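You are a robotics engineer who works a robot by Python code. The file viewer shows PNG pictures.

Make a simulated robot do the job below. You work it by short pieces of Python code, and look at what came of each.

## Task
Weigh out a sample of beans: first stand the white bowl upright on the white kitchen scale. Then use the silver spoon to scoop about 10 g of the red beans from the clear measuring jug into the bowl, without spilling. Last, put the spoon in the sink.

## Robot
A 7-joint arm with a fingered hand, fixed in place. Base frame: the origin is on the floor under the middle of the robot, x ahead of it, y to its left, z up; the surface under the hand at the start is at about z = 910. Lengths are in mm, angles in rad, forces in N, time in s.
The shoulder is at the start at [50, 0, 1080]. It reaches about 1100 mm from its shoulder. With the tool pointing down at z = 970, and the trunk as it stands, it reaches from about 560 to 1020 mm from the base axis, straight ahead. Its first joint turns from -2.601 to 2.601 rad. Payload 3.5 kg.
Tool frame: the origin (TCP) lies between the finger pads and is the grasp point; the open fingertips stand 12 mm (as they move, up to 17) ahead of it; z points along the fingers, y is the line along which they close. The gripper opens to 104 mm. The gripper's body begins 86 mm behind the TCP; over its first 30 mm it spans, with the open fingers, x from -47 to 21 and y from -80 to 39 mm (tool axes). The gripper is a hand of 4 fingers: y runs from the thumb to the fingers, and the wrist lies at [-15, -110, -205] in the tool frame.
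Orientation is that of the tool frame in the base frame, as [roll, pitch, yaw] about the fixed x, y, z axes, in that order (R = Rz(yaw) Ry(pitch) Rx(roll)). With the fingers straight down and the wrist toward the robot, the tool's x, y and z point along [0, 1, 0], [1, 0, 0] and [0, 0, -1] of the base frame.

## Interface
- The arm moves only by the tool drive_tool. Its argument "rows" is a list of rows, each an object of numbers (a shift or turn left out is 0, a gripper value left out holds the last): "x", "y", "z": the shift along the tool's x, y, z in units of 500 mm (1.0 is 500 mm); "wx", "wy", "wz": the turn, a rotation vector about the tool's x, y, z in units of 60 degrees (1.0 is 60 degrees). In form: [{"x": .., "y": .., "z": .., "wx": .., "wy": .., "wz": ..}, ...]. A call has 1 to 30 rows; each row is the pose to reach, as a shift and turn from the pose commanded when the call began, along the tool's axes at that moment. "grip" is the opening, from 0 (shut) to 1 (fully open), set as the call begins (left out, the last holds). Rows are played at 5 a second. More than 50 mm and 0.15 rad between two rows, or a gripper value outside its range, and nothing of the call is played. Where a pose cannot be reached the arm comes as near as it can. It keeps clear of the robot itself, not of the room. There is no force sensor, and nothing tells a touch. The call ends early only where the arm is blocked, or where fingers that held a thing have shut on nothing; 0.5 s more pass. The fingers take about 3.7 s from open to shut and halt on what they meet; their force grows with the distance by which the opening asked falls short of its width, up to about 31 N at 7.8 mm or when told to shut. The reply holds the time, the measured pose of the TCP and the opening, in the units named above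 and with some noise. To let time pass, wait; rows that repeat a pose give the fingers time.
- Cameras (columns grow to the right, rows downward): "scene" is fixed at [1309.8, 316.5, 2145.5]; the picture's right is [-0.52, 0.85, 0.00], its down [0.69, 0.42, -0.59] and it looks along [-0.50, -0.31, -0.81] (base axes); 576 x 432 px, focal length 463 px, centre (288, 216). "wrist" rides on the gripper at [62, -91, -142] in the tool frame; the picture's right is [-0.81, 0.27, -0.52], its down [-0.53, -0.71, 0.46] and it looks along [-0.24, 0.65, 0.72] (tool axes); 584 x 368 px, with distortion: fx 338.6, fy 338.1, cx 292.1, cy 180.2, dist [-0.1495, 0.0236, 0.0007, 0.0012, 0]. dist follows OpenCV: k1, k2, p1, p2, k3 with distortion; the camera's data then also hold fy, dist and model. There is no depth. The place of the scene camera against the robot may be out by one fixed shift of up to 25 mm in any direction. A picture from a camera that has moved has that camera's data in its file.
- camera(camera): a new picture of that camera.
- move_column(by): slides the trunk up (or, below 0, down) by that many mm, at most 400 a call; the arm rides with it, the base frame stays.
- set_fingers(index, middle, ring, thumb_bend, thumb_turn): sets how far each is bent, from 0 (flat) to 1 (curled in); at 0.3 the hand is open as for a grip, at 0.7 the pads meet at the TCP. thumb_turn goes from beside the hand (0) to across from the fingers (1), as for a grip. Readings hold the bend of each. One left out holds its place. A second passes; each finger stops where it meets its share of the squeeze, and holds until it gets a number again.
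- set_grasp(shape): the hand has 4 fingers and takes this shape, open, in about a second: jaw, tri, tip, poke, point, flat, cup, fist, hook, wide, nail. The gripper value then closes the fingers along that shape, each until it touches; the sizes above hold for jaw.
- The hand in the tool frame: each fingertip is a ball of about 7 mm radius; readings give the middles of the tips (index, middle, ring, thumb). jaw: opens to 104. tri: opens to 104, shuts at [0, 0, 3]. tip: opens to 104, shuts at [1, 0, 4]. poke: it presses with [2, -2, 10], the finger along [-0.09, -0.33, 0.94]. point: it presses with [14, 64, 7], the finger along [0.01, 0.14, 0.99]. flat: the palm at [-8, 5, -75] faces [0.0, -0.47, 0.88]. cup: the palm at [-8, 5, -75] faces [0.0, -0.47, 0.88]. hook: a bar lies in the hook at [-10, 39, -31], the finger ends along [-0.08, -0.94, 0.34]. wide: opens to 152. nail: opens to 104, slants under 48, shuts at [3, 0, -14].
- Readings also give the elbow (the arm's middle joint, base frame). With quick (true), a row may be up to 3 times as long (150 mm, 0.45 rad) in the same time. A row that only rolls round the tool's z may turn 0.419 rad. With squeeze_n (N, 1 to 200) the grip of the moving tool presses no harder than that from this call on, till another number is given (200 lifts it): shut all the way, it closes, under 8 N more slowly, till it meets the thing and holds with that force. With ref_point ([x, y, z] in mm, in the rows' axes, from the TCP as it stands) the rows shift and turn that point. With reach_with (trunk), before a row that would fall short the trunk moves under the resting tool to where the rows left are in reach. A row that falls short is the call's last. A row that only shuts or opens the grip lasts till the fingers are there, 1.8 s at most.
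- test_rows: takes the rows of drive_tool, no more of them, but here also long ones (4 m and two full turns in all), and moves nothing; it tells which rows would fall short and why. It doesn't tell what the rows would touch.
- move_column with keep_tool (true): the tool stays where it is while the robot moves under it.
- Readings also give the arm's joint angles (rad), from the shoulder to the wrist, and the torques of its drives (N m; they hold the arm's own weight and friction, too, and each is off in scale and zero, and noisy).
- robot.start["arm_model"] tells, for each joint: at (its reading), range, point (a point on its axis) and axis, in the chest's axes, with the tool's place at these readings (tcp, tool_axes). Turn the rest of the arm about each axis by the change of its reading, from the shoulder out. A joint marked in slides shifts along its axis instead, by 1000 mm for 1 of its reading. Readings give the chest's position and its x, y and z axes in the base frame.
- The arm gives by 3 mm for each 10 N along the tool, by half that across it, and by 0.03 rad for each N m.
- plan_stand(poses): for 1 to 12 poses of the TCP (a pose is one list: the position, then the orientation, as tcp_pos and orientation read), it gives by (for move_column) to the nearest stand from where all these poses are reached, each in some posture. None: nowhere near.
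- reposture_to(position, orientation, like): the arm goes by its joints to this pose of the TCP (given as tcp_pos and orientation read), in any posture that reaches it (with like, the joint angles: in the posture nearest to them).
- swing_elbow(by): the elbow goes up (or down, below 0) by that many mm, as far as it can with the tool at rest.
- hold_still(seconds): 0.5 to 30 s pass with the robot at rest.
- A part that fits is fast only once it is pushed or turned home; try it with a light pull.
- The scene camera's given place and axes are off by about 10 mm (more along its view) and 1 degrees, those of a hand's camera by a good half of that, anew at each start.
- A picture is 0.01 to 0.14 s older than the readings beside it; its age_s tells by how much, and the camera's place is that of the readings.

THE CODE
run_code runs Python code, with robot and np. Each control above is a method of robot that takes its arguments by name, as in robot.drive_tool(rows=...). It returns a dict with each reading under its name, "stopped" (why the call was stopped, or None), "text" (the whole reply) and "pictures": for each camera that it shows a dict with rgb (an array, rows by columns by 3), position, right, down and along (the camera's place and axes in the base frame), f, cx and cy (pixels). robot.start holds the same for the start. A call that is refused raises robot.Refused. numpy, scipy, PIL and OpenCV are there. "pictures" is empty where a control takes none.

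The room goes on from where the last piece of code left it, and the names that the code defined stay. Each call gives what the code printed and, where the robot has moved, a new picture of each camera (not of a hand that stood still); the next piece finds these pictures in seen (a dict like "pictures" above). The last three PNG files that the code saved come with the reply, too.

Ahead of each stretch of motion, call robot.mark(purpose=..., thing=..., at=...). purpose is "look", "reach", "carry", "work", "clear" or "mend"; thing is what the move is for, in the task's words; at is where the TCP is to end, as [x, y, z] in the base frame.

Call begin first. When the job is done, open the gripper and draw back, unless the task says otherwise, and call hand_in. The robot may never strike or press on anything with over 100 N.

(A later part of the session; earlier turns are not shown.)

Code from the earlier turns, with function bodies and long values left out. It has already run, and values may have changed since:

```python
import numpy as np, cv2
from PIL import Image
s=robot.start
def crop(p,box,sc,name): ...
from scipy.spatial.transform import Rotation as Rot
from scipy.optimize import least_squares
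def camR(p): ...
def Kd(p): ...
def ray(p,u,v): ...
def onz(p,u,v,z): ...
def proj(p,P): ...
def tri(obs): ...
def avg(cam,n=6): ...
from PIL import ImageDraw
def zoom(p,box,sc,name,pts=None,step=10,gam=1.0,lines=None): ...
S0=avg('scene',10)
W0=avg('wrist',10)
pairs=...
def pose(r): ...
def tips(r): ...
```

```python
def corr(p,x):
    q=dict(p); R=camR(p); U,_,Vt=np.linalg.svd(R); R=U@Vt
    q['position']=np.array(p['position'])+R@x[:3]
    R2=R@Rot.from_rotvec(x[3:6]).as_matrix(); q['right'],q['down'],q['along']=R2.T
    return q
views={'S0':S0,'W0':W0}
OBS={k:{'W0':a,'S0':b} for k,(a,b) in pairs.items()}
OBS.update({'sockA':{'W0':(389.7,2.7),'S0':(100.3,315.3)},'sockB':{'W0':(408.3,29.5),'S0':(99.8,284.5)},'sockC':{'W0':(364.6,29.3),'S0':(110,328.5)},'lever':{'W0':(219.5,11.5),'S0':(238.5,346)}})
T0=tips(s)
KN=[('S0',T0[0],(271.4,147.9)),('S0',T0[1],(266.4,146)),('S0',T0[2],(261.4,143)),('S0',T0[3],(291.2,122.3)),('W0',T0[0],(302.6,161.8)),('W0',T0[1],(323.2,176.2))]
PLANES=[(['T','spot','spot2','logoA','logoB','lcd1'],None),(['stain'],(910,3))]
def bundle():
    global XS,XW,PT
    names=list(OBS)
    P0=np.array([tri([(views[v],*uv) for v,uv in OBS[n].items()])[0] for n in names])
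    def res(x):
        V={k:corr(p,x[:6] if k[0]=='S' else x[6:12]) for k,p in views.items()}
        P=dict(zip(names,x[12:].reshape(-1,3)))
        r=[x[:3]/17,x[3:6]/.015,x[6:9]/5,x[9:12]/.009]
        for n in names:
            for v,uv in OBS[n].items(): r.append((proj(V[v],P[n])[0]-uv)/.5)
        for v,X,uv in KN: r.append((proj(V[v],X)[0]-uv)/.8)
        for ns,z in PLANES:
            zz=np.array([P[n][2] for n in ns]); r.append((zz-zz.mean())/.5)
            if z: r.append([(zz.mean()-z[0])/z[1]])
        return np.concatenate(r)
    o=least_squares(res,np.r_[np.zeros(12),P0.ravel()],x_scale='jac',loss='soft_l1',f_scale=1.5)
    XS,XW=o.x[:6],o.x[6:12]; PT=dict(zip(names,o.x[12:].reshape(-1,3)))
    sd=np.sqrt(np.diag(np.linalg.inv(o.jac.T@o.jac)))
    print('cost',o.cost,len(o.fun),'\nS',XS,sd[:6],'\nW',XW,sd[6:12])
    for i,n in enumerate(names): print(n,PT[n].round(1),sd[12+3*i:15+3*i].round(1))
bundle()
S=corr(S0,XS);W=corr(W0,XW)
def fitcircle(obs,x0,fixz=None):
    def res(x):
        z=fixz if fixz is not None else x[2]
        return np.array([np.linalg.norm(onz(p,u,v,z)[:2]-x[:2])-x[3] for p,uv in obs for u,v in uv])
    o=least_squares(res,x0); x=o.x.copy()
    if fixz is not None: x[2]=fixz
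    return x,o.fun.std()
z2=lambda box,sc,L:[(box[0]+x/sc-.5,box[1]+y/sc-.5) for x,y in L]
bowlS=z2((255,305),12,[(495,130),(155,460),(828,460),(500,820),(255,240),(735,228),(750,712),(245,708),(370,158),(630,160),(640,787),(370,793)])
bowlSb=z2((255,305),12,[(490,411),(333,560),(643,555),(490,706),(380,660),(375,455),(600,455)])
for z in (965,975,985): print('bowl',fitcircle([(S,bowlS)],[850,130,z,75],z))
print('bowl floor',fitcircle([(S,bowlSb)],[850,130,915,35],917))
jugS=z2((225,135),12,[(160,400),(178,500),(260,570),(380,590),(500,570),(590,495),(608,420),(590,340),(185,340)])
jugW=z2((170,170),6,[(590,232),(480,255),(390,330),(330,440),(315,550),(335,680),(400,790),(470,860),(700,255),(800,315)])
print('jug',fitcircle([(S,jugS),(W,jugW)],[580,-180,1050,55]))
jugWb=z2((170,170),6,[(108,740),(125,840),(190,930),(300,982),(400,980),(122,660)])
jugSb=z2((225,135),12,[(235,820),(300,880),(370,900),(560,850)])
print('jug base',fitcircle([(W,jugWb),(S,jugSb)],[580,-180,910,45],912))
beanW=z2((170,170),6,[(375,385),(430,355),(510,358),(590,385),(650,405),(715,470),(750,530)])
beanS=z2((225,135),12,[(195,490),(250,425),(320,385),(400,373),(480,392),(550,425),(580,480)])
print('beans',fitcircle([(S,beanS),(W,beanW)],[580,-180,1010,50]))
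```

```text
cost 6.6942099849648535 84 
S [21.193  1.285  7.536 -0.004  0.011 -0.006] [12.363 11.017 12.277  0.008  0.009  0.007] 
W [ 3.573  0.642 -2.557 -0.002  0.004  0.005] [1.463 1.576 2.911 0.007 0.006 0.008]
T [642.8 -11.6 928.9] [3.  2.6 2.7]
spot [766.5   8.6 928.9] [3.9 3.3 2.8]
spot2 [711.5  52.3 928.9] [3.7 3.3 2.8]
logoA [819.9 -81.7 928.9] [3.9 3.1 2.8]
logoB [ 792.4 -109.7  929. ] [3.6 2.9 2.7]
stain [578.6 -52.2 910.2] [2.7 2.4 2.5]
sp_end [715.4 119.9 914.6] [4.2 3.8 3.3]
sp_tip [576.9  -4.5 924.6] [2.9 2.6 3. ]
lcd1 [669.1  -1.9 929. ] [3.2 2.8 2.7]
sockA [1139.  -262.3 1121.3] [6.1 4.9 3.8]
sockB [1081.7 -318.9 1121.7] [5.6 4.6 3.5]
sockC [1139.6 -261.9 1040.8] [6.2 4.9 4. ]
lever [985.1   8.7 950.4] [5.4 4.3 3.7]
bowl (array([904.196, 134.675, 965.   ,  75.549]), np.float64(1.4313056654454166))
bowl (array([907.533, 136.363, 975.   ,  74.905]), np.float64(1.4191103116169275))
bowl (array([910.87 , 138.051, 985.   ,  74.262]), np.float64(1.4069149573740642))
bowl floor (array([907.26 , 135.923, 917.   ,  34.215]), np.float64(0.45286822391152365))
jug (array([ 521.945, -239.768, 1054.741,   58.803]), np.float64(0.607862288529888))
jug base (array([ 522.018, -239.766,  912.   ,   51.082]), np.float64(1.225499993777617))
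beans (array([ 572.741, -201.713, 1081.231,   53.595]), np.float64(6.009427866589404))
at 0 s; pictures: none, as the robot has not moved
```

```python
JC=np.array([522,-239.8])
def oncyl(p,u,v,c,r):
    d=ray(p,u,v);o=np.array(p['position']);a=d[:2]@d[:2];b=2*d[:2]@(o[:2]-c);cc=(o[:2]-c)@(o[:2]-c)-r*r
    t=(-b+np.sqrt(b*b-4*a*cc))/2/a; return o+t*d
print([oncyl(W,u,v,JC,52).round() for u,v in beanW]);print([oncyl(S,u,v,JC,52).round() for u,v in beanS])
sc=z2((225,215),10,[(103,420),(800,280),(930,755),(195,922)])
C=np.array([onz(S,u,v,929) for u,v in sc]);print('scale',C,C.mean(0),np.linalg.norm(C-np.roll(C,1,0),axis=1))
lcd=z2((50,30),6,[(321,314),(418,316),(466,508),(361,515)]);print('lcd',np.array([onz(W,u,v,929) for u,v in lcd]))
for n,(x,y,z) in dict(endL=(136,175,914),endR=(180,173,914),midL=(147,280,918),midR=(193,280,918),neckL=(180,520,922),neckR=(200,520,922),bl=(120,670,923),br=(305,670,923),root=(200,550,922),tip=(222,793,924)).items():
    print(n,onz(W,*z2((50,30),6,[(x,y)])[0],z))
print('sink',np.array([onz(S,u,v,912) for u,v in z2((100,40),5,[(225,305),(695,238),(795,650),(270,745)])]))
for z in (720,740,760):print('drain',onz(S,*z2((100,40),5,[(493,628)])[0],z),onz(S,*z2((100,40),5,[(305,490)])[0],z),onz(S,*z2((100,40),5,[(690,440)])[0],z))
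print('edge',onz(S,372,397,910),onz(S,313,216,910),onz(S,243,0,910))
print('tap',onz(S,135,146,912),'jar',onz(S,163,222,910),'kettle',onz(S,206,379,915))
print('jug handle',tri([(W,250,187),(S,259.3,196)]),'spout',onz(S,254.5,152.5,1055))
print(robot.start['arm_model'])
```

```text
code6:5: RuntimeWarning: invalid value encountered in sqrt
  t=(-b+np.sqrt(b*b-4*a*cc))/2/a; return o+t*d
[array([nan, nan, nan]), array([ 554., -199., 1021.]), array([ 568., -215., 1011.]), array([ 574., -233., 1008.]), array([ 574., -245., 1013.]), array([ 569., -262., 1012.]), array([ 562., -273., 1011.])]
[array([ 543., -287., 1018.]), array([ 513., -291., 1012.]), array([ 492., -282., 1014.]), array([ 477., -266., 1014.]), array([ 470., -245., 1012.]), array([ 474., -220., 1017.]), array([ 484., -204., 1015.])]
scale [[ 758.222 -166.819  929.   ]
 [ 603.415  -13.259  929.   ]
 [ 723.819  100.573  929.   ]
 [ 878.534  -49.918  929.   ]] [740.997 -32.356 929.   ] [167.752 218.049 165.695 215.834]
lcd [[694.492  56.27  929.   ]
 [710.389  39.677 929.   ]
 [669.386  -2.165 929.   ]
 [651.801  14.242 929.   ]]
endL [711.419 123.063 914.   ]
endR [719.708 116.223 914.   ]
midL [683.014  96.805 918.   ]
midR [690.545  89.295 918.   ]
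neckL [629.136  45.348 922.   ]
neckR [631.96   42.155 922.   ]
bl [589.196  30.304 923.   ]
br [613.298   0.993 923.   ]
root [625.377  37.163 922.   ]
tip [577.107  -3.977 924.   ]
sink [[ 354.604 -890.582  912.   ]
 [  88.908 -624.349  912.   ]
 [ 417.007 -308.554  912.   ]
 [ 677.643 -562.482  912.   ]]
drain [ 390.665 -630.87   720.   ] [ 350.725 -864.255  720.   ] [ 125.188 -621.479  720.   ]
drain [ 403.425 -617.284  740.   ] [ 364.049 -847.379  740.   ] [ 141.691 -608.026  740.   ]
drain [ 416.186 -603.699  760.   ] [ 377.373 -830.503  760.   ] [ 158.195 -594.573  760.   ]
edge [905.001 363.71  910.   ] [489.177 -46.868 910.   ] [-465.042 -986.294  910.   ]
tap [ 561.24  -751.825  912.   ] jar [ 766.573 -445.561  910.   ] kettle [1092.208  -22.683  915.   ]
jug handle (array([ 594.441, -183.318, 1037.908]), [1.3887180008006297, 1.388718000800666]) spout [ 466.146 -284.553 1055.   ]
{'at': [0.57893, 2.27905, 0.04084, 0.04084, 0.33859, -1.70815, -0.43284], 'range': [[-2.56563, 2.56563], [0.66323, 2.40855], [0.0, 0.24435], [0.0, 0.24435], [-2.86234, 2.86234], [-2.00713, 2.00713], [-3.00197, 3.00197]], 'point': [[50.6, -0.1, -129.4], [50.7, -0.1, 0.6], [254.9, -133.5, 209.2], [293.6, -158.8, 248.8], [293.6, -158.8, 248.8], [357.2, -200.4, 313.8], [396.3, -200.4, 261.9]], 'axis': [[-0.0007, 0.0001, -1.0], [-0.5471, -0.8371, 0.0003], [0.6362, -0.4156, 0.65], [0.6362, -0.4156, 0.65], [0.6362, -0.4156, 0.65], [-0.3353, -0.9077, -0.2522], [0.6012, -0.0001, -0.7991]], 'slides': [False, False, True, True, False, False, False], 'tcp': [467.5, -185.4, 108.5], 'tool_axes': [[0.0001, 1.0, 0.0], [1.0, -0.0001, -0.0008], [-0.0008, 0.0, -1.0]]}
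at 0 s; pictures: none, as the robot has not moved
```

```python
from scipy.spatial.transform import Slerp
CP=np.array([466.2,-185.8,1187.7]); CR=np.array([[0,1,0],[1,0,0],[0,0,-1.]]).T
R0=CR.copy()
def RZ(d): return Rot.from_euler('z',d,degrees=True).as_matrix()
def RX(d): return Rot.from_euler('x',d,degrees=True).as_matrix()
def RY(d): return Rot.from_euler('y',d,degrees=True).as_matrix()
def mkrows(poses,p0=None,r0=None):
    p0=CP if p0 is None else p0; r0=CR if r0 is None else r0
    rows=[]
    for p,R in poses:
        d=r0.T@(np.array(p)-p0)/500; w=Rot.from_matrix(r0.T@R).as_rotvec()/np.radians(60)
        rows.append(dict(zip(('x','y','z','wx','wy','wz'),map(float,np.r_[d,w]))))
    return rows
def path(way,v=35,w=.11,ease=(True,True),start=None,rnd=0.0):
    way=[(CP,CR) if start is None else start]+[(np.array(p,float),R) for p,R in way]
    L=[0]
    for (a,Ra),(b,Rb) in zip(way,way[1:]): L.append(L[-1]+max(np.linalg.norm(b-a)/v,Rot.from_matrix(Ra.T@Rb).magnitude()/w,1e-6))
    L=np.array(L); T=L[-1]
    n=1
    while True:
        sp=np.ones(n)
        for i,f in enumerate((.4,.75)):
            if i<n:
                if ease[0]: sp[i]=min(sp[i],f)
                if ease[1]: sp[-1-i]=min(sp[-1-i],f)
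        if sp.sum()>=T: break
        n+=1
    t=np.minimum(np.cumsum(sp)/sp.sum()*T,T)
    sl=Slerp(L,Rot.from_matrix([R for _,R in way])); P=np.array([p for p,_ in way])
    out=[]
    for ti in t:
        h=min(rnd,ti,T-ti); ts=np.clip(ti+np.linspace(-h,h,9),0,T)
        out.append((np.array([np.interp(ts,L,P[:,k]).mean() for k in range(3)]),sl(ts).mean().as_matrix()))
    return out
def show(r):
    p,R=pose(r)
    print('t',r['time_s'],'stopped',r['stopped'],'tcp',p,'err',(p-CP).round(1),np.degrees(Rot.from_matrix(CR.T@R).as_rotvec()).round(2),'grip',r['grip_width'],'\n tips',r['fingertips'],'bend',r['bend'],'\n q',r['joint angles'],'tau',r['joint torques'],'chest',r['chest position'])
def drive(poses,**kw):
    global CP,CR,LAST
    for i in range(0,len(poses),30):
        ch=poses[i:i+30]
        r=robot.drive_tool(rows=mkrows(ch),**kw); kw.pop('grip',None); LAST=r
        CP,CR=ch[-1][0].copy(),ch[-1][1].copy()
        if r['stopped']:
            print(r['text']); break
    show(r); return r
def test(poses):
    r=robot.test_rows(rows=mkrows(poses)); print(r['text']); return r
RB=RZ(5)@R0@RX(-20)
print(RB)
pre=np.array([818,128,1030.])
test([(pre,RB),(np.array([842,130,955.]),RB),(np.array([842,130,1010.]),RB),(np.array([690,-52,1010.]),RB),(np.array([690,-52,974.]),RB)])
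mid=CP+(pre-CP)*.5; Rm=RZ(2.5)@R0@RX(-10)
robot.mark(purpose='reach',thing='white bowl',at=[842,130,955])
r=drive(path([(mid,Rm)],v=40),grip=.42)
W1=avg('wrist');S1=avg('scene');r1=r
zoom(W1,(0,0,584,368),2.6,'a.png',step=20)
```

```text
[[-0.087  0.936  0.341]
 [ 0.996  0.082  0.03 ]
 [ 0.     0.342 -0.94 ]]
every row is in reach
fingertips at the last pose, as now bent (base frame): [[745.0, -41.0, 991.0], [748.0, -58.0, 991.0], [748.0, -75.0, 995.0], [636.0, -56.0, 952.0]]
t 2.8 stopped None tcp [ 644.   -28.7 1109.4] err [1.9 0.2 0.6] [ 0.23 -0.12  0.  ] grip 43.5 
 tips [[5.4, 28.9, 4.6], [-11.7, 28.8, 4.0], [-26.8, 29.1, -0.9], [-0.4, -29.4, 2.8]] bend [0.53, 0.53, 0.53, 0.54, 1.0] 
 q [0.11, 2.009, 0.051, 0.051, 0.117, -1.201, -0.147] tau [-0.92, 14.53, 14.59, 11.19, 0.22, 0.47, 0.11] chest [-0.4, -0.1, 1079.1]
at 3 s; pictures: scene, wrist, a.png
```

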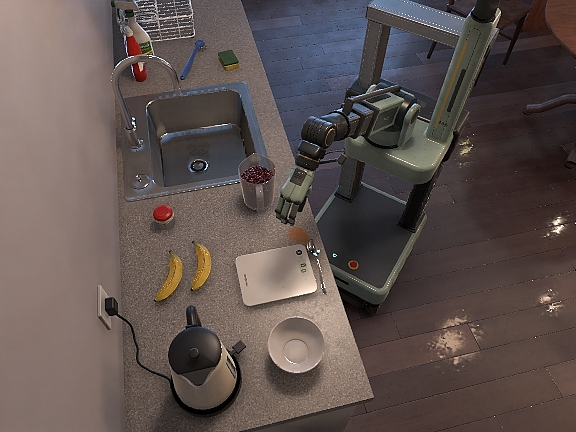

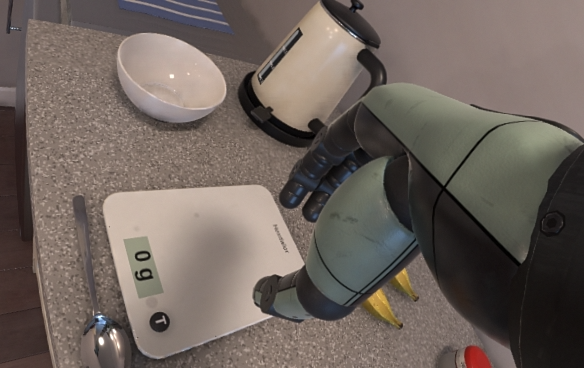

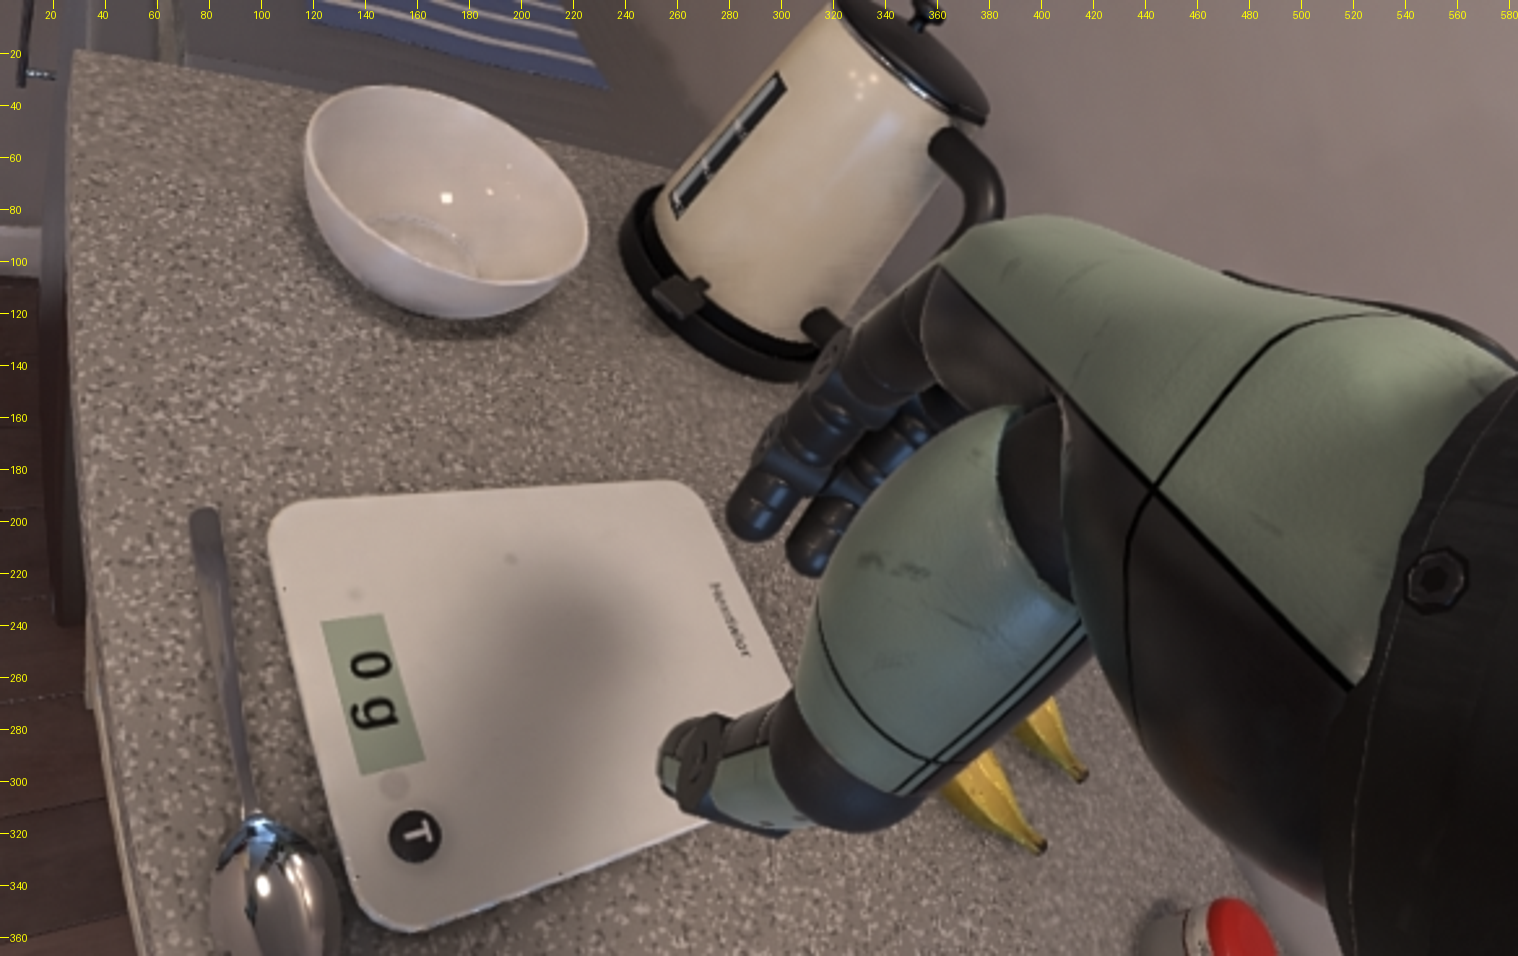

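```python
zoom(W1,(105,20,240,135),9,'a.png',step=10)
zoom(W1,(60,175,310,368),6,'b.png',step=10,pts=proj(corr(W1,XW),tips(r1)))
zoom(S1,(260,170,330,240),12,'c.png',step=5,pts=proj(corr(S1,XS),tips(r1)),gam=.7)
rr=[robot.camera(camera='wrist') for i in range(3)]
print([ (q.get('tcp_pos'),q['pictures']['wrist']['position']) for q in rr]); print(rr[0]['text'])
```

```text
[(None, array([ 526.9,   28.4, 1234.1])), (None, array([ 526.9,   28.4, 1234.1])), (None, array([ 526.9,   28.4, 1234.1]))]
taken
at 3 s; pictures: a.png, b.png, c.png
```

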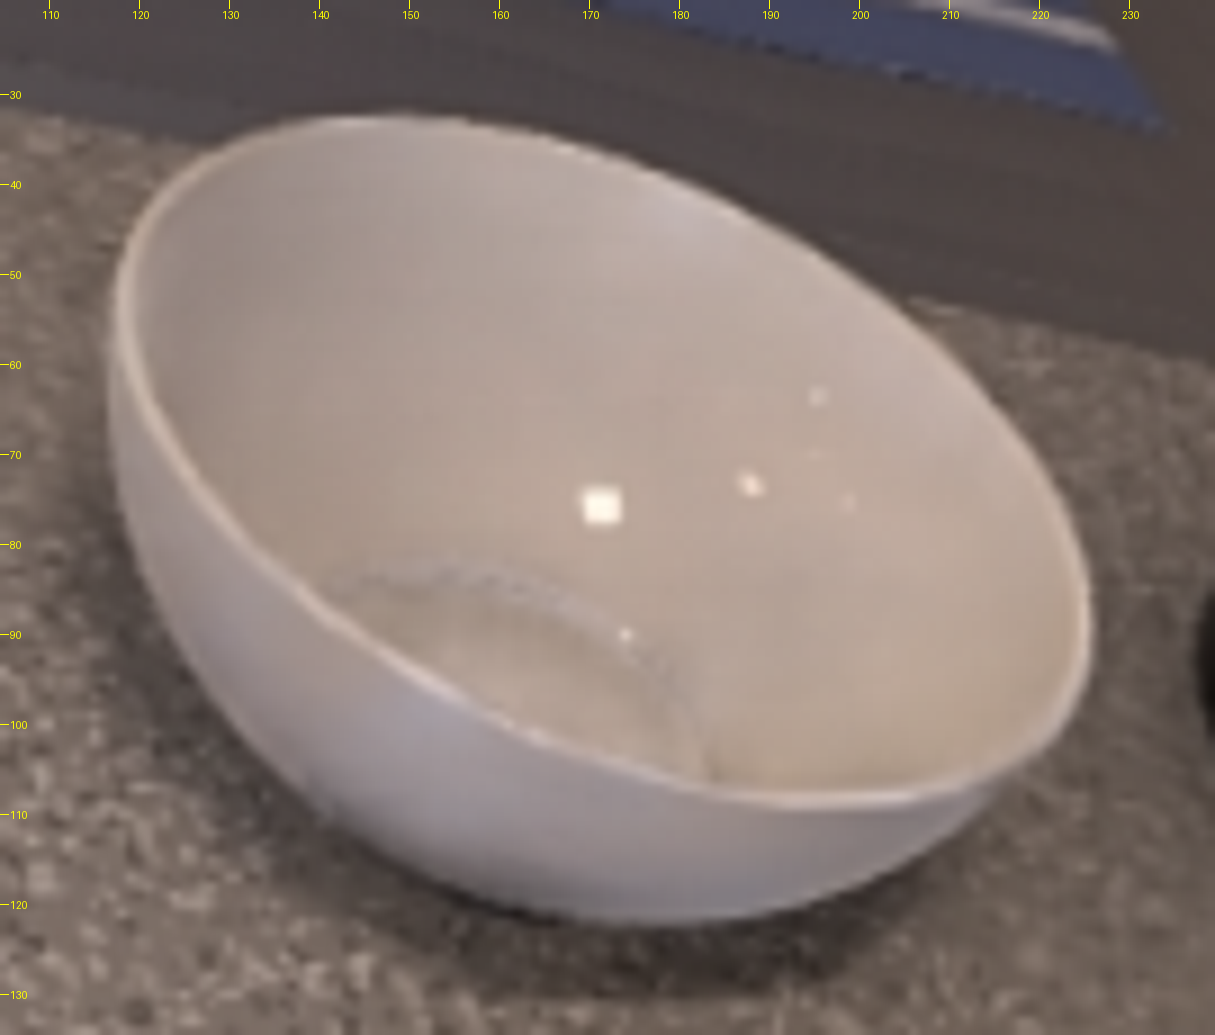

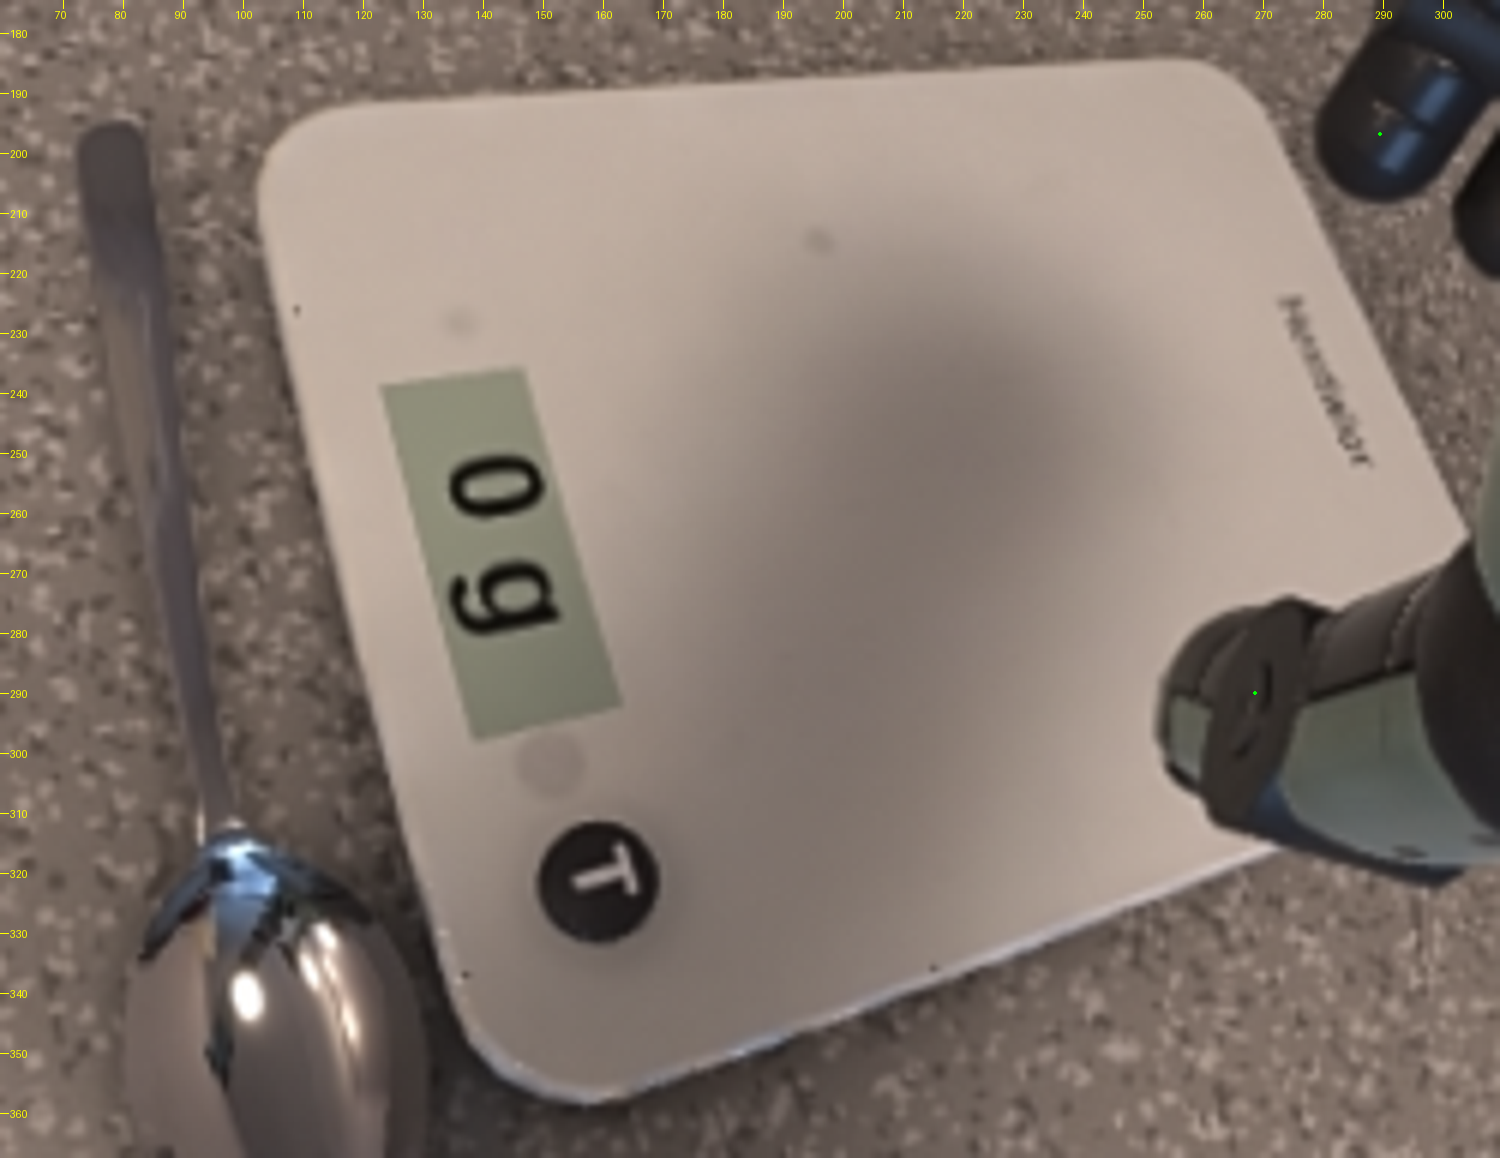

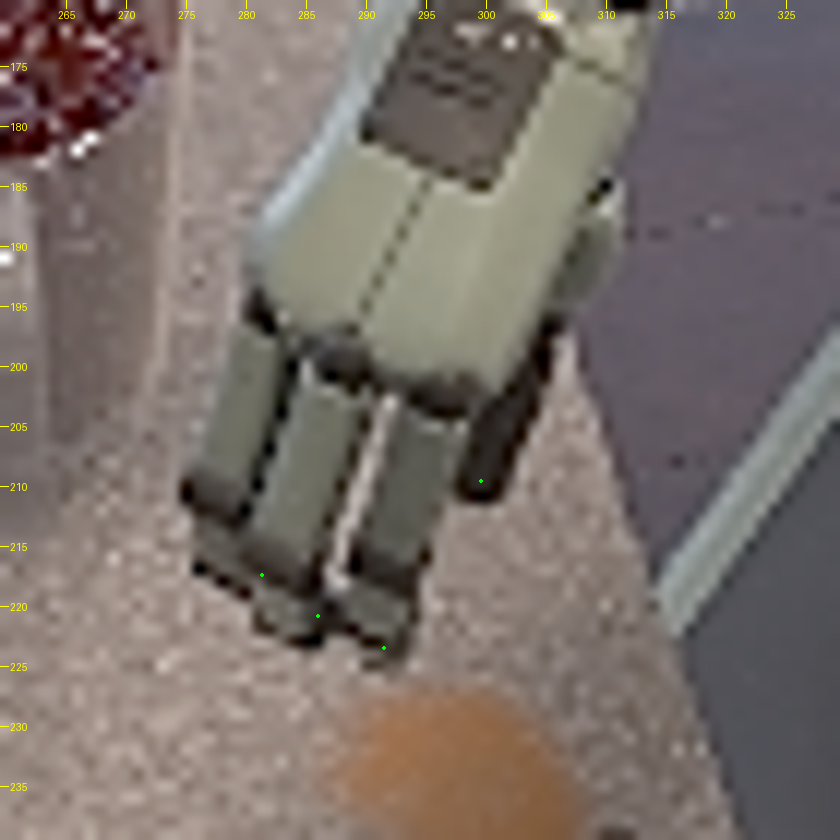

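```python
views.update(W1=W1,S1=S1)
zz=lambda x,y:z2((60,175),6,[(x,y)])[0]
z0=lambda x,y:z2((50,30),6,[(x,y)])[0]
for n,xy in dict(T=(599,881),spot=(819,241),spot2=(459,322),lcd1=(624,705),sp_end=(111,123)).items(): OBS[n]['W1']=zz(*xy)
OBS['lcd2']={'W0':z0(321,314),'W1':zz(379,385)};OBS['lcd3']={'W0':z0(418,316),'W1':zz(524,367)};OBS['lcd4']={'W0':z0(361,515),'W1':zz(473,743)}
OBS['corner']={'W1':(28.6,18.3),'S0':(373,397.3)}
OBS['ban1']={'W1':(400.2,325.5),'S0':(192.5,241.5)};OBS['ban2']={'W1':(416,298),'S0':(169.6,251.3)}
OBS['lever']['W1']=(260.5,113)
PLANES[0]=(PLANES[0][0]+['lcd2','lcd3','lcd4'],None);PLANES[1]=(['stain','corner'],(910,3))
T1=tips(r1);KN+=[('W1',T1[0],zz(1382,136)),('S1',T1[3],(299.4,209.3)),('S1',T1[0],(291.3,223.2))]
bundle()
S=corr(S0,XS);W=corr(W0,XW);Wb=corr(W1,XW)
bowlW=z2((105,20),9,[(380,115),(250,140),(160,195),(120,270),(125,380),(180,495),(260,585),(360,655),(450,710),(560,755),(680,792),(800,810),(920,802),(1020,762),(1080,690),(1090,590),(1050,470),(980,385),(880,295),(760,218),(640,165),(510,128)])
print(fitcircle([(S,bowlS),(Wb,bowlW)],[907,136,975,75]))
# rim contour in the scene picture, by radial edge search
from scipy.ndimage import map_coordinates as mc, gaussian_filter as gf
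from scipy.interpolate import CubicSpline
B=np.array(bowlS);c0=B.mean(0);an=np.arctan2(*(B-c0).T[::-1]);o=np.argsort(an);rad=np.linalg.norm(B-c0,axis=1)
cs=CubicSpline(np.r_[an[o],an[o][0]+2*np.pi],np.r_[rad[o],rad[o][0]],bc_type='periodic')
for u,v in bowlW:
    zs=np.arange(962,992,.25);P=np.array([onz(Wb,u,v,z) for z in zs]);q=proj(S,P)-c0
    e=np.abs(np.linalg.norm(q,axis=1)-cs(np.arctan2(q[:,1],q[:,0])));i=e.argmin();print(P[i].round(1),e[i].round(2),np.linalg.norm(P[i][:2]-[907,136]).round(1))
```

```text
cost 8.45108473341903 130 
S [23.782  2.279  3.002 -0.004  0.01  -0.009] [8.946 6.526 4.281 0.005 0.007 0.003] 
W [ 4.077  1.701 -1.88   0.004  0.001  0.006] [0.832 0.866 1.248 0.004 0.004 0.003]
T [643.6 -10.3 929.4] [1.2 0.8 1.5]
spot [767.4  10.5 929.3] [1.4 0.8 1.5]
spot2 [712.4  54.1 929.4] [1.3 0.8 1.5]
logoA [821.3 -79.7 929.4] [1.8 1.1 1.6]
logoB [ 793.6 -107.9  929.4] [1.8 1.1 1.6]
stain [579.4 -51.1 910.5] [1.4 1.1 1.7]
sp_end [716.5 122.4 915.2] [1.5 1.  2.1]
sp_tip [577.5  -3.4 925. ] [1.5 1.1 2.1]
lcd1 [669.7  -0.8 929.5] [1.2 0.8 1.5]
sockA [1141.6 -260.1 1121.9] [2.5 1.9 3. ]
sockB [1084.3 -317.1 1122.1] [2.3 1.8 2.9]
sockC [1142.3 -259.5 1041.5] [2.4 1.9 3.2]
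lever [986.7  11.4 951.1] [2.1 1.  2.1]
lcd2 [695.   58.1 929.4] [1.3 0.9 1.6]
lcd3 [711.5  41.2 929.4] [1.3 0.8 1.6]
lcd4 [652.4  15.7 929.4] [1.2 0.8 1.5]
corner [904.6 369.3 910.4] [2.  1.4 1.7]
ban1 [ 785.2 -307.3  929.6] [1.8 2.3 2.4]
ban2 [ 850.1 -343.9  929.6] [1.9 2.4 2.6]
(array([909.804, 139.061, 979.066,  75.205]), np.float64(1.224781215594359))
[943.2 206.7 978.8] 0.03 79.4
[918.8 213.4 977.5] 0.03 78.3
[884.4 206.7 984.2] 0.05 74.2
[879.8 206.5 973.2] 0.54 75.6
[856.3 189.1 976.2] 0.01 73.4
[841.  169.6 978. ] 0.01 74.1
[834.6 152.8 978.5] 0.06 74.3
[833.8 137.  979. ] 0.04 73.2
[834.9 123.9 979. ] 0.06 73.1
[839.4 109.9 979.5] 0.04 72.5
[847.1  95.8 979.5] 0.0 72.2
[859.5  83.1 978.8] 0.04 71.1
[877.9  72.3 977.8] 0.01 70.1
[903.6  66.1 975.2] 0.0 70.0
[925.7  66.4 977.2] 0.66 72.1
[944.6  75.1 981.2] 0.0 71.5
[968.1  93.4 981. ] 0.02 74.5
[979.7 112.1 979.8] 0.07 76.6
[985.  134.7 979.8] 0.01 78.0
[983.3 157.7 979.5] 0.02 79.4
[975.8 177.1 979. ] 0.0 80.2
[961.9 194.  979. ] 0.04 79.8
at 3 s; pictures: none, as the robot has not moved
```

```python
BC=np.array([909.8,139.])
sil=z2((105,20),9,[(108,410),(122,520),(165,630),(240,735),(330,820),(430,880),(540,914),(660,926),(780,914),(880,878),(960,825)])
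for z in range(975,910,-5):
    print(z,np.array([np.linalg.norm(onz(Wb,u,v,z)[:2]-BC) for u,v in sil]).round(1))
ed=[zz(*p) for p in [(400,100),(1100,60),(1290,160),(1455,505),(1250,855),(700,1068),(430,920),(275,280)]]
E=np.array([onz(Wb,u,v,929.4)[:2] for u,v in ed])
def isect(a,b,c,d):
    t=np.linalg.solve(np.c_[b-a,c-d],c-a);return a+t[0]*(b-a)
SC=np.array([isect(*np.roll(E,-2*i,0)[:4]) for i in range(4)]);print(SC,SC.mean(0))
```

```text
975 [ 76.3  83.   90.3  96.7 101.3 103.  101.5  97.4  91.3  84.2  77.5]
970 [73.8 78.9 85.3 91.2 95.6 97.3 95.8 91.9 86.3 80.  74.6]
965 [71.8 75.2 80.5 85.8 90.  91.6 90.1 86.5 81.4 76.1 72.3]
960 [70.4 71.8 75.9 80.5 84.3 85.9 84.5 81.1 76.8 72.6 70.5]
955 [69.7 68.9 71.6 75.3 78.8 80.2 78.9 75.8 72.3 69.5 69.4]
950 [69.7 66.6 67.5 70.2 73.2 74.5 73.3 70.7 68.1 66.9 68.9]
945 [70.4 64.8 63.8 65.2 67.6 68.8 67.7 65.6 64.2 64.8 69.2]
940 [71.7 63.6 60.4 60.4 62.1 63.1 62.2 60.8 60.7 63.4 70.1]
935 [73.7 63.1 57.6 55.8 56.7 57.4 56.7 56.1 57.7 62.5 71.6]
930 [76.3 63.3 55.3 51.5 51.3 51.7 51.2 51.6 55.2 62.4 73.8]
925 [79.4 64.2 53.6 47.5 46.  46.  45.9 47.5 53.3 62.9 76.5]
920 [83.  65.7 52.6 44.  40.8 40.3 40.6 43.8 52.  64.1 79.7]
915 [87.  67.8 52.3 41.  35.8 34.6 35.5 40.6 51.5 65.9 83.4]
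[[ 879.155  -48.544]
 [ 760.99  -167.204]
 [ 604.132  -14.189]
 [ 723.959  104.637]] [742.059 -31.325]
at 3 s; pictures: none, as the robot has not moved
```

```python
RB=RZ(5)@R0@RX(-25)
G=np.array([842.5,137,955.7])
r=drive(path([(G-75*RB[:,2],RB),(G,RB)],v=30,rnd=1.2))
W2=avg('wrist');S2=avg('scene');r2=r
zoom(W2,(0,0,584,368),2.6,'a.png',step=20)
zoom(S2,(250,280,350,390),8,'b.png')
```

```text
t 5.8 stopped None tcp [842.6 137.9 956.6] err [0.1 0.9 0.9] [-0.24 -0.15  0.19] grip 43.4 
 tips [[5.4, 28.9, 4.6], [-11.7, 28.8, 4.0], [-26.8, 29.1, -0.9], [-0.4, -29.4, 2.8]] bend [0.53, 0.53, 0.53, 0.54, 1.0] 
 q [-0.173, 1.597, 0.108, 0.108, -0.159, -0.518, 0.18] tau [-0.65, 19.09, -0.14, 0.51, 0.13, 0.96, 0.11] chest [-0.1, 0.1, 1079.1]
at 6 s; pictures: scene, wrist, a.png, b.png
```

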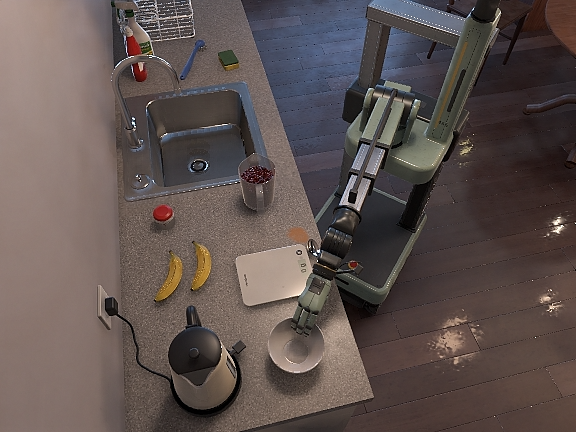

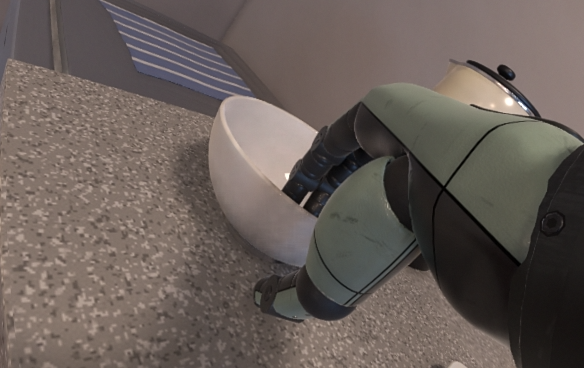

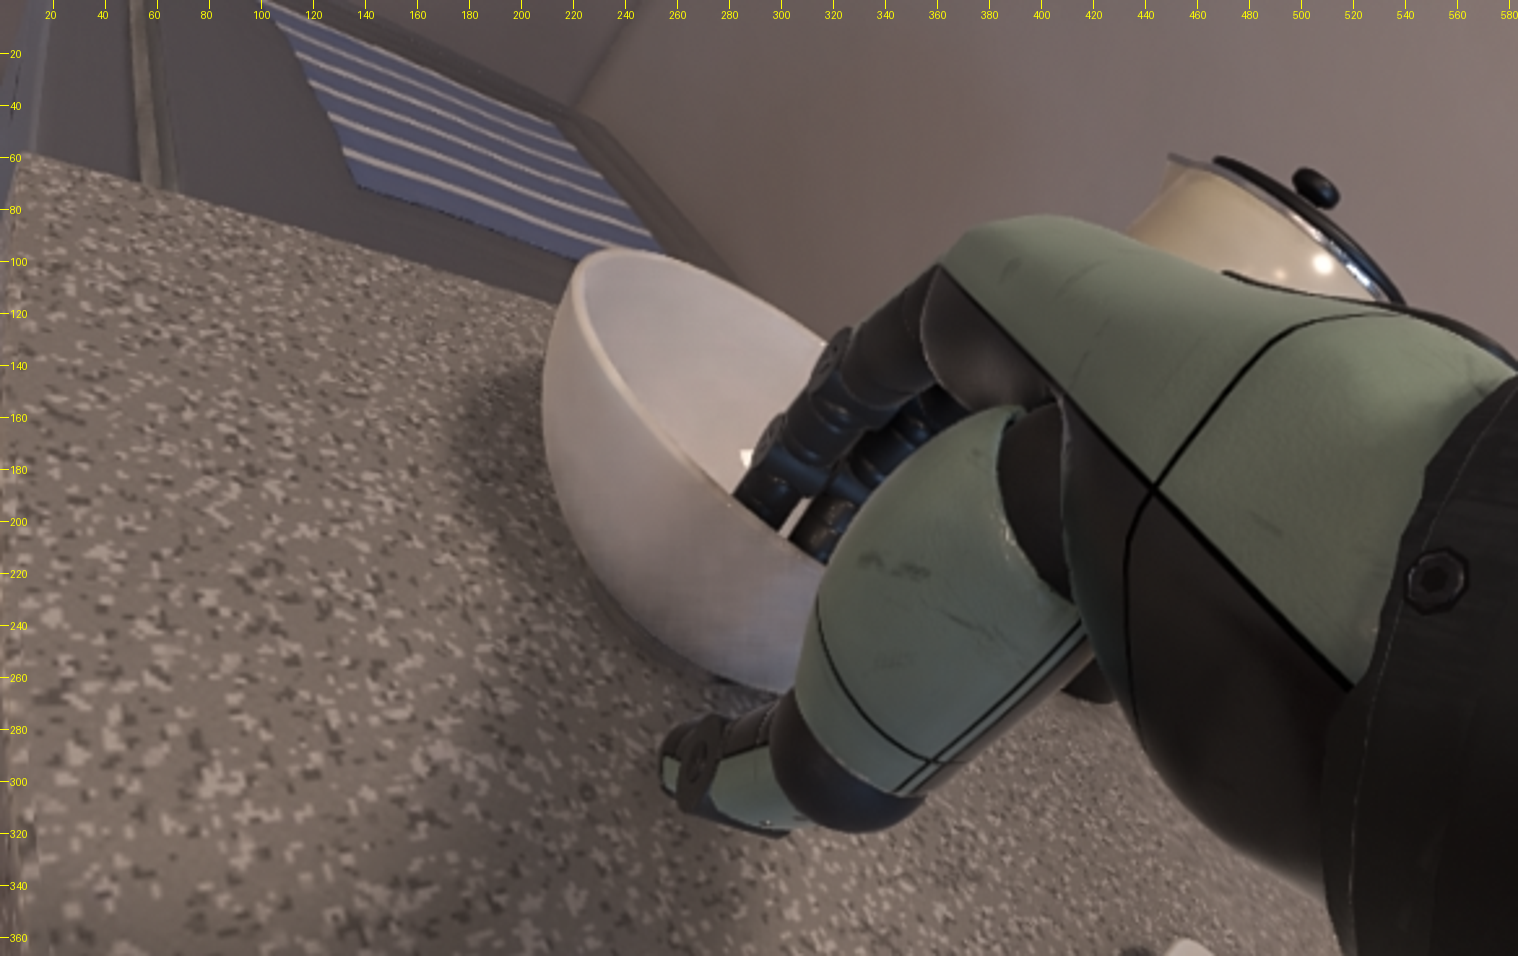

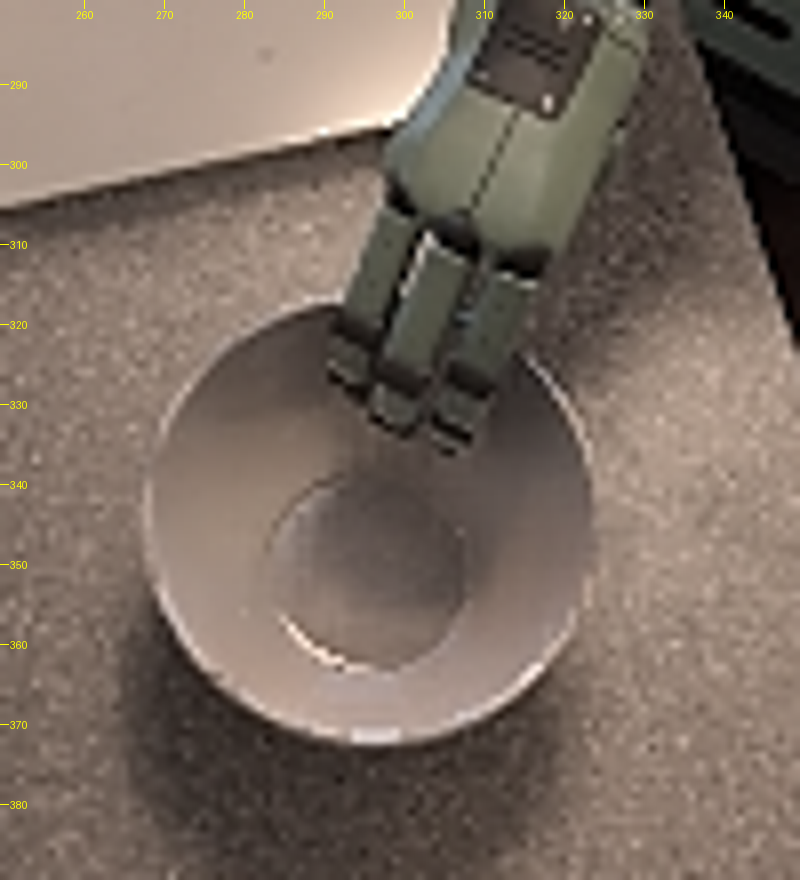

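```python
r=drive([(CP,CR)],grip=0)
W3=avg('wrist',3);r3=r
robot.mark(purpose='carry',thing='white bowl',at=[690,-48,975])
r=drive(path([(CP+[-8,-8,55],CR)],v=16))
W4=avg('wrist',3);S4=avg('scene',3);r4=r
zoom(np.hstack([W2['rgb'][60:340,180:380],W3['rgb'][60:340,180:380],W4['rgb'][60:340,180:380]]),(0,0,600,280),2.6,'a.png',step=20)
zoom(S4,(250,280,350,390),8,'b.png')
```

```text
t 8.1 stopped None tcp [842.5 137.8 957. ] err [0.  0.8 1.3] [-0.42 -0.18  0.11] grip 2.6 
 tips [[5.6, 7.1, 4.0], [-7.9, 6.3, 3.0], [-27.3, 11.1, -0.3], [1.4, -9.3, 1.5]] bend [0.7, 0.7, 0.68, 0.67, 1.0] 
 q [-0.173, 1.595, 0.108, 0.108, -0.159, -0.513, 0.178] tau [-0.78, 18.0, -1.35, -0.17, -0.03, 0.41, 0.19] chest [-0.2, 0.1, 1079.1]
t 9.7 stopped None tcp [ 835.6  130.  1012.1] err [1.1 1.  1.4] [0.16 0.05 0.16] grip 2.6 
 tips [[5.9, 5.0, 4.6], [-8.7, 5.0, 2.6], [-27.3, 11.1, -0.3], [1.0, -8.0, 1.5]] bend [0.7, 0.71, 0.68, 0.67, 1.0] 
 q [-0.162, 1.688, 0.106, 0.106, -0.119, -0.613, 0.134] tau [-0.6, 22.08, 3.68, 3.74, 0.04, 1.5, 0.06] chest [-0.6, 0.5, 1080.1]
at 10 s; pictures: scene, wrist, a.png, b.png
```

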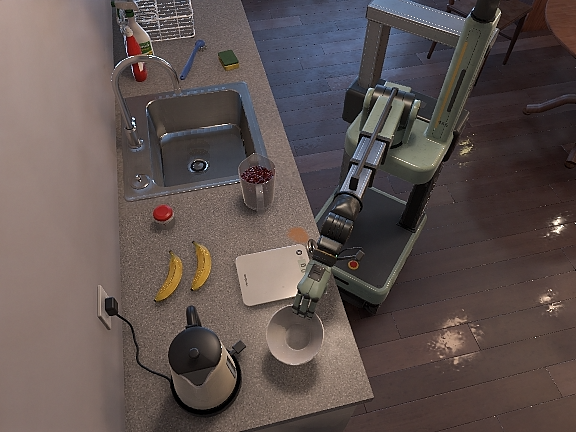

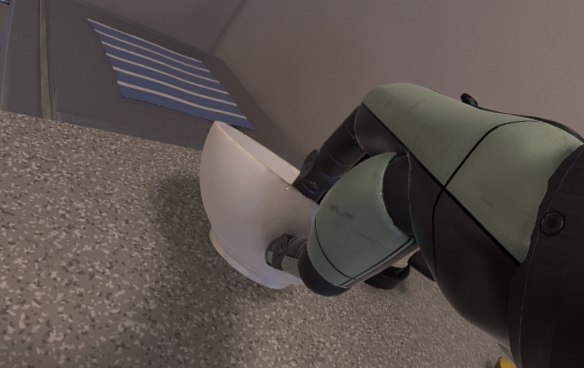

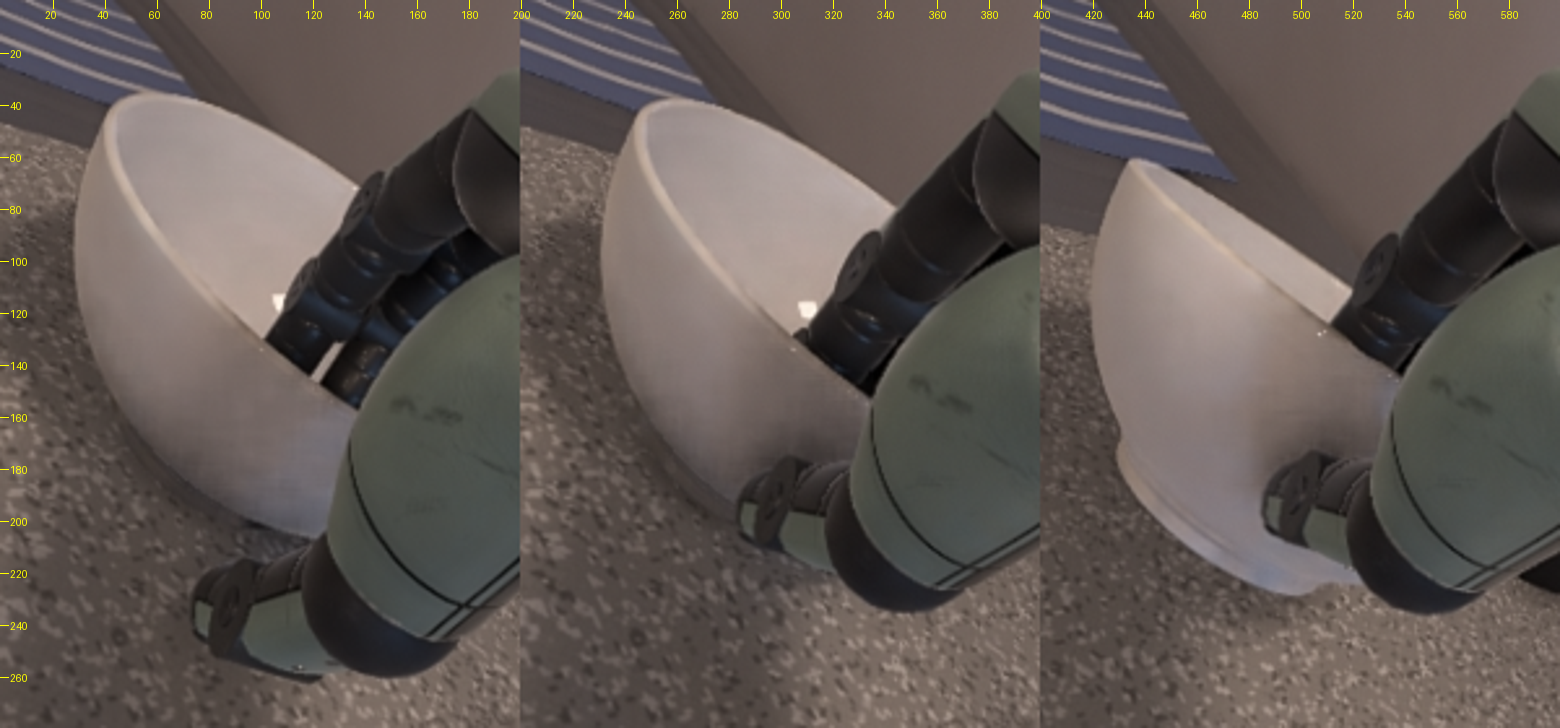

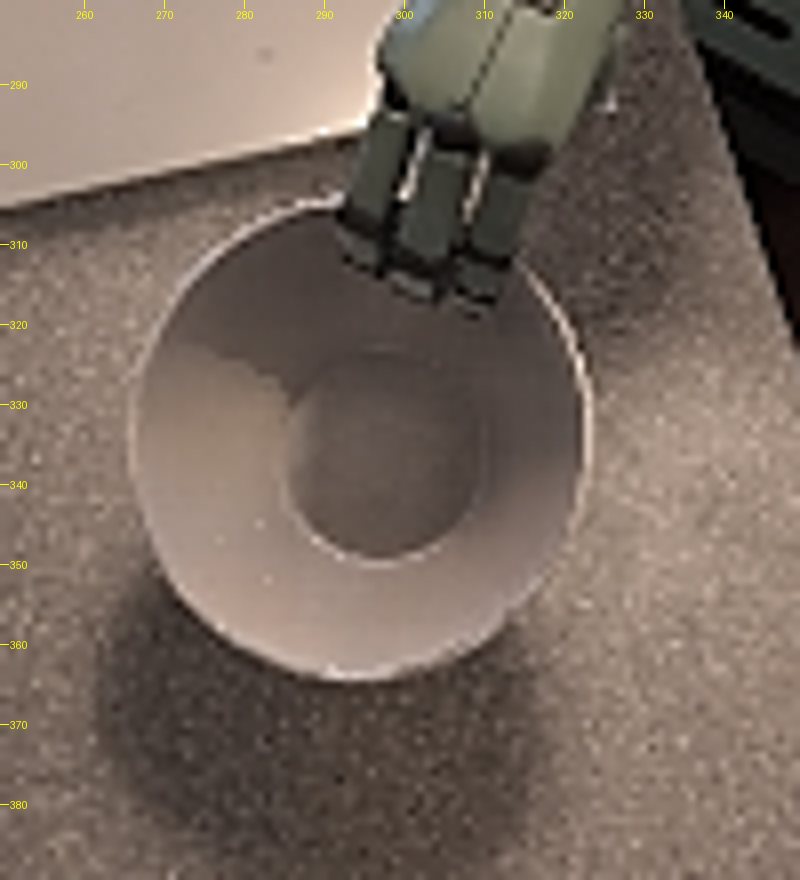

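```python
th=np.linspace(0,2*np.pi,720)
def circ(c,R,r,h=0): return c+(np.c_[r*np.cos(th),r*np.sin(th),np.full_like(th,h)])@R.T
def dcurve(uv,C):
    uv=np.array(uv);A=C[:-1];D=C[1:]-A
    t=np.clip(((uv[:,None]-A)*D).sum(2)/((D*D).sum(1)+1e-12),0,1)
    return np.linalg.norm(uv[:,None]-A-t[...,None]*D,axis=2).min(1)
zw=lambda L,k:[(x/2.6-.5-200*k+180,y/2.6-.5+60) for x,y in L]
rimW4=zw([(1132,160),(1180,182),(1260,231),(1345,288),(1165,205),(1240,266),(1325,332)],2)
footW4=zw([(1118,462),(1150,518),(1200,562),(1260,590),(1300,596)],2)
rimS4=z2((250,280),8,[(128,440),(160,305),(240,222),(320,195),(540,285),(588,380),(590,490),(540,595),(450,665),(355,683),(250,660),(165,570)])
flS4=z2((250,280),8,[(380,562),(285,460),(385,350),(488,460)])
def fitbowl(Wp,Sp,rw,fw,rs,fs,x0):
    Wc,Sc=corr(Wp,XW),corr(Sp,XS)
    def res(x):
        R=Rot.from_rotvec([x[3],x[4],0]).as_matrix();o=[dcurve(rw,proj(Wc,circ(x[:3],R,75.2)))/2,dcurve(rs,proj(Sc,circ(x[:3],R,75.2)))/.5,dcurve(fs,proj(Sc,circ(x[:3],R,34.2,-60)))/.5]
        if fw:o.append(dcurve(fw,proj(Wc,circ(x[:3],R,x[5],-68)))/2)
        o.append([(x[5]-38)/5]);return np.concatenate(o)
    o=least_squares(res,x0,x_scale=[1,1,1,.01,.01,1]);print(o.x[:3],np.degrees(o.x[3:5]),o.x[5],o.cost);return o.x
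xb=fitbowl(W4,S4,rimW4,footW4,rimS4,flS4,[905,130,1015,0,.25,38])
rimW2=zw([(150,94),(110,120),(108,180),(150,258),(220,345),(260,372),(240,118),(345,180)],0)[:3]+zw([(240,118),(345,180),(165,258),(255,347)],0)
xa=fitbowl(W2,S0,rimW2,None,bowlS,bowlSb,[909,139,979,0,0,38])
```

```text
[ 902.595  129.082 1014.728] [-0.233 18.093] 33.61043237106461 9.565252592083336
[909.627 138.647 978.454] [0.25  0.676] 38.0 12.631484360365874
at 10 s; pictures: none, as the robot has not moved
```

```python
dR=RZ(-5)@RY(-18.3)
cT=np.array([756,-45.6,998.0])
Pp=cT+dR@(CP-xb[:3]); Rp=dR@CR; print(Pp)
ps=path([(np.array([790,80,1016.]),RZ(-2)@RY(-7)@CR),(Pp+[0,0,38],Rp),(Pp+[0,0,10],Rp)],v=24,w=.05,rnd=1.2,ease=(True,True))+[(Pp+[0,0,h],Rp) for h in (5.5,2.5,0)]
r=drive(ps)
W5=avg('wrist',3);S5=avg('scene',6);r5=r
zoom(W5,(0,0,584,368),2.6,'a.png',step=20)
zoom(S5,(220,200,340,320),8,'b.png')
```

```text
[692.847 -40.157 972.794]
t 14.0 stopped None tcp [693.4 -40.8 972.6] err [ 0.6 -0.6 -0.2] [ 0.01 -0.12  0.16] grip 2.5 
 tips [[5.9, 5.0, 4.6], [-11.3, 5.0, 2.7], [-26.5, 10.2, -1.1], [1.0, -8.0, 1.5]] bend [0.71, 0.71, 0.69, 0.67, 1.0] 
 q [0.122, 1.497, 0.014, 0.014, 0.824, -0.148, -0.864] tau [-1.06, 16.35, -3.59, -2.03, 0.35, 1.17, 0.12] chest [-0.9, 0.3, 1080.1]
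at 14 s; pictures: scene, wrist, a.png, b.png
```

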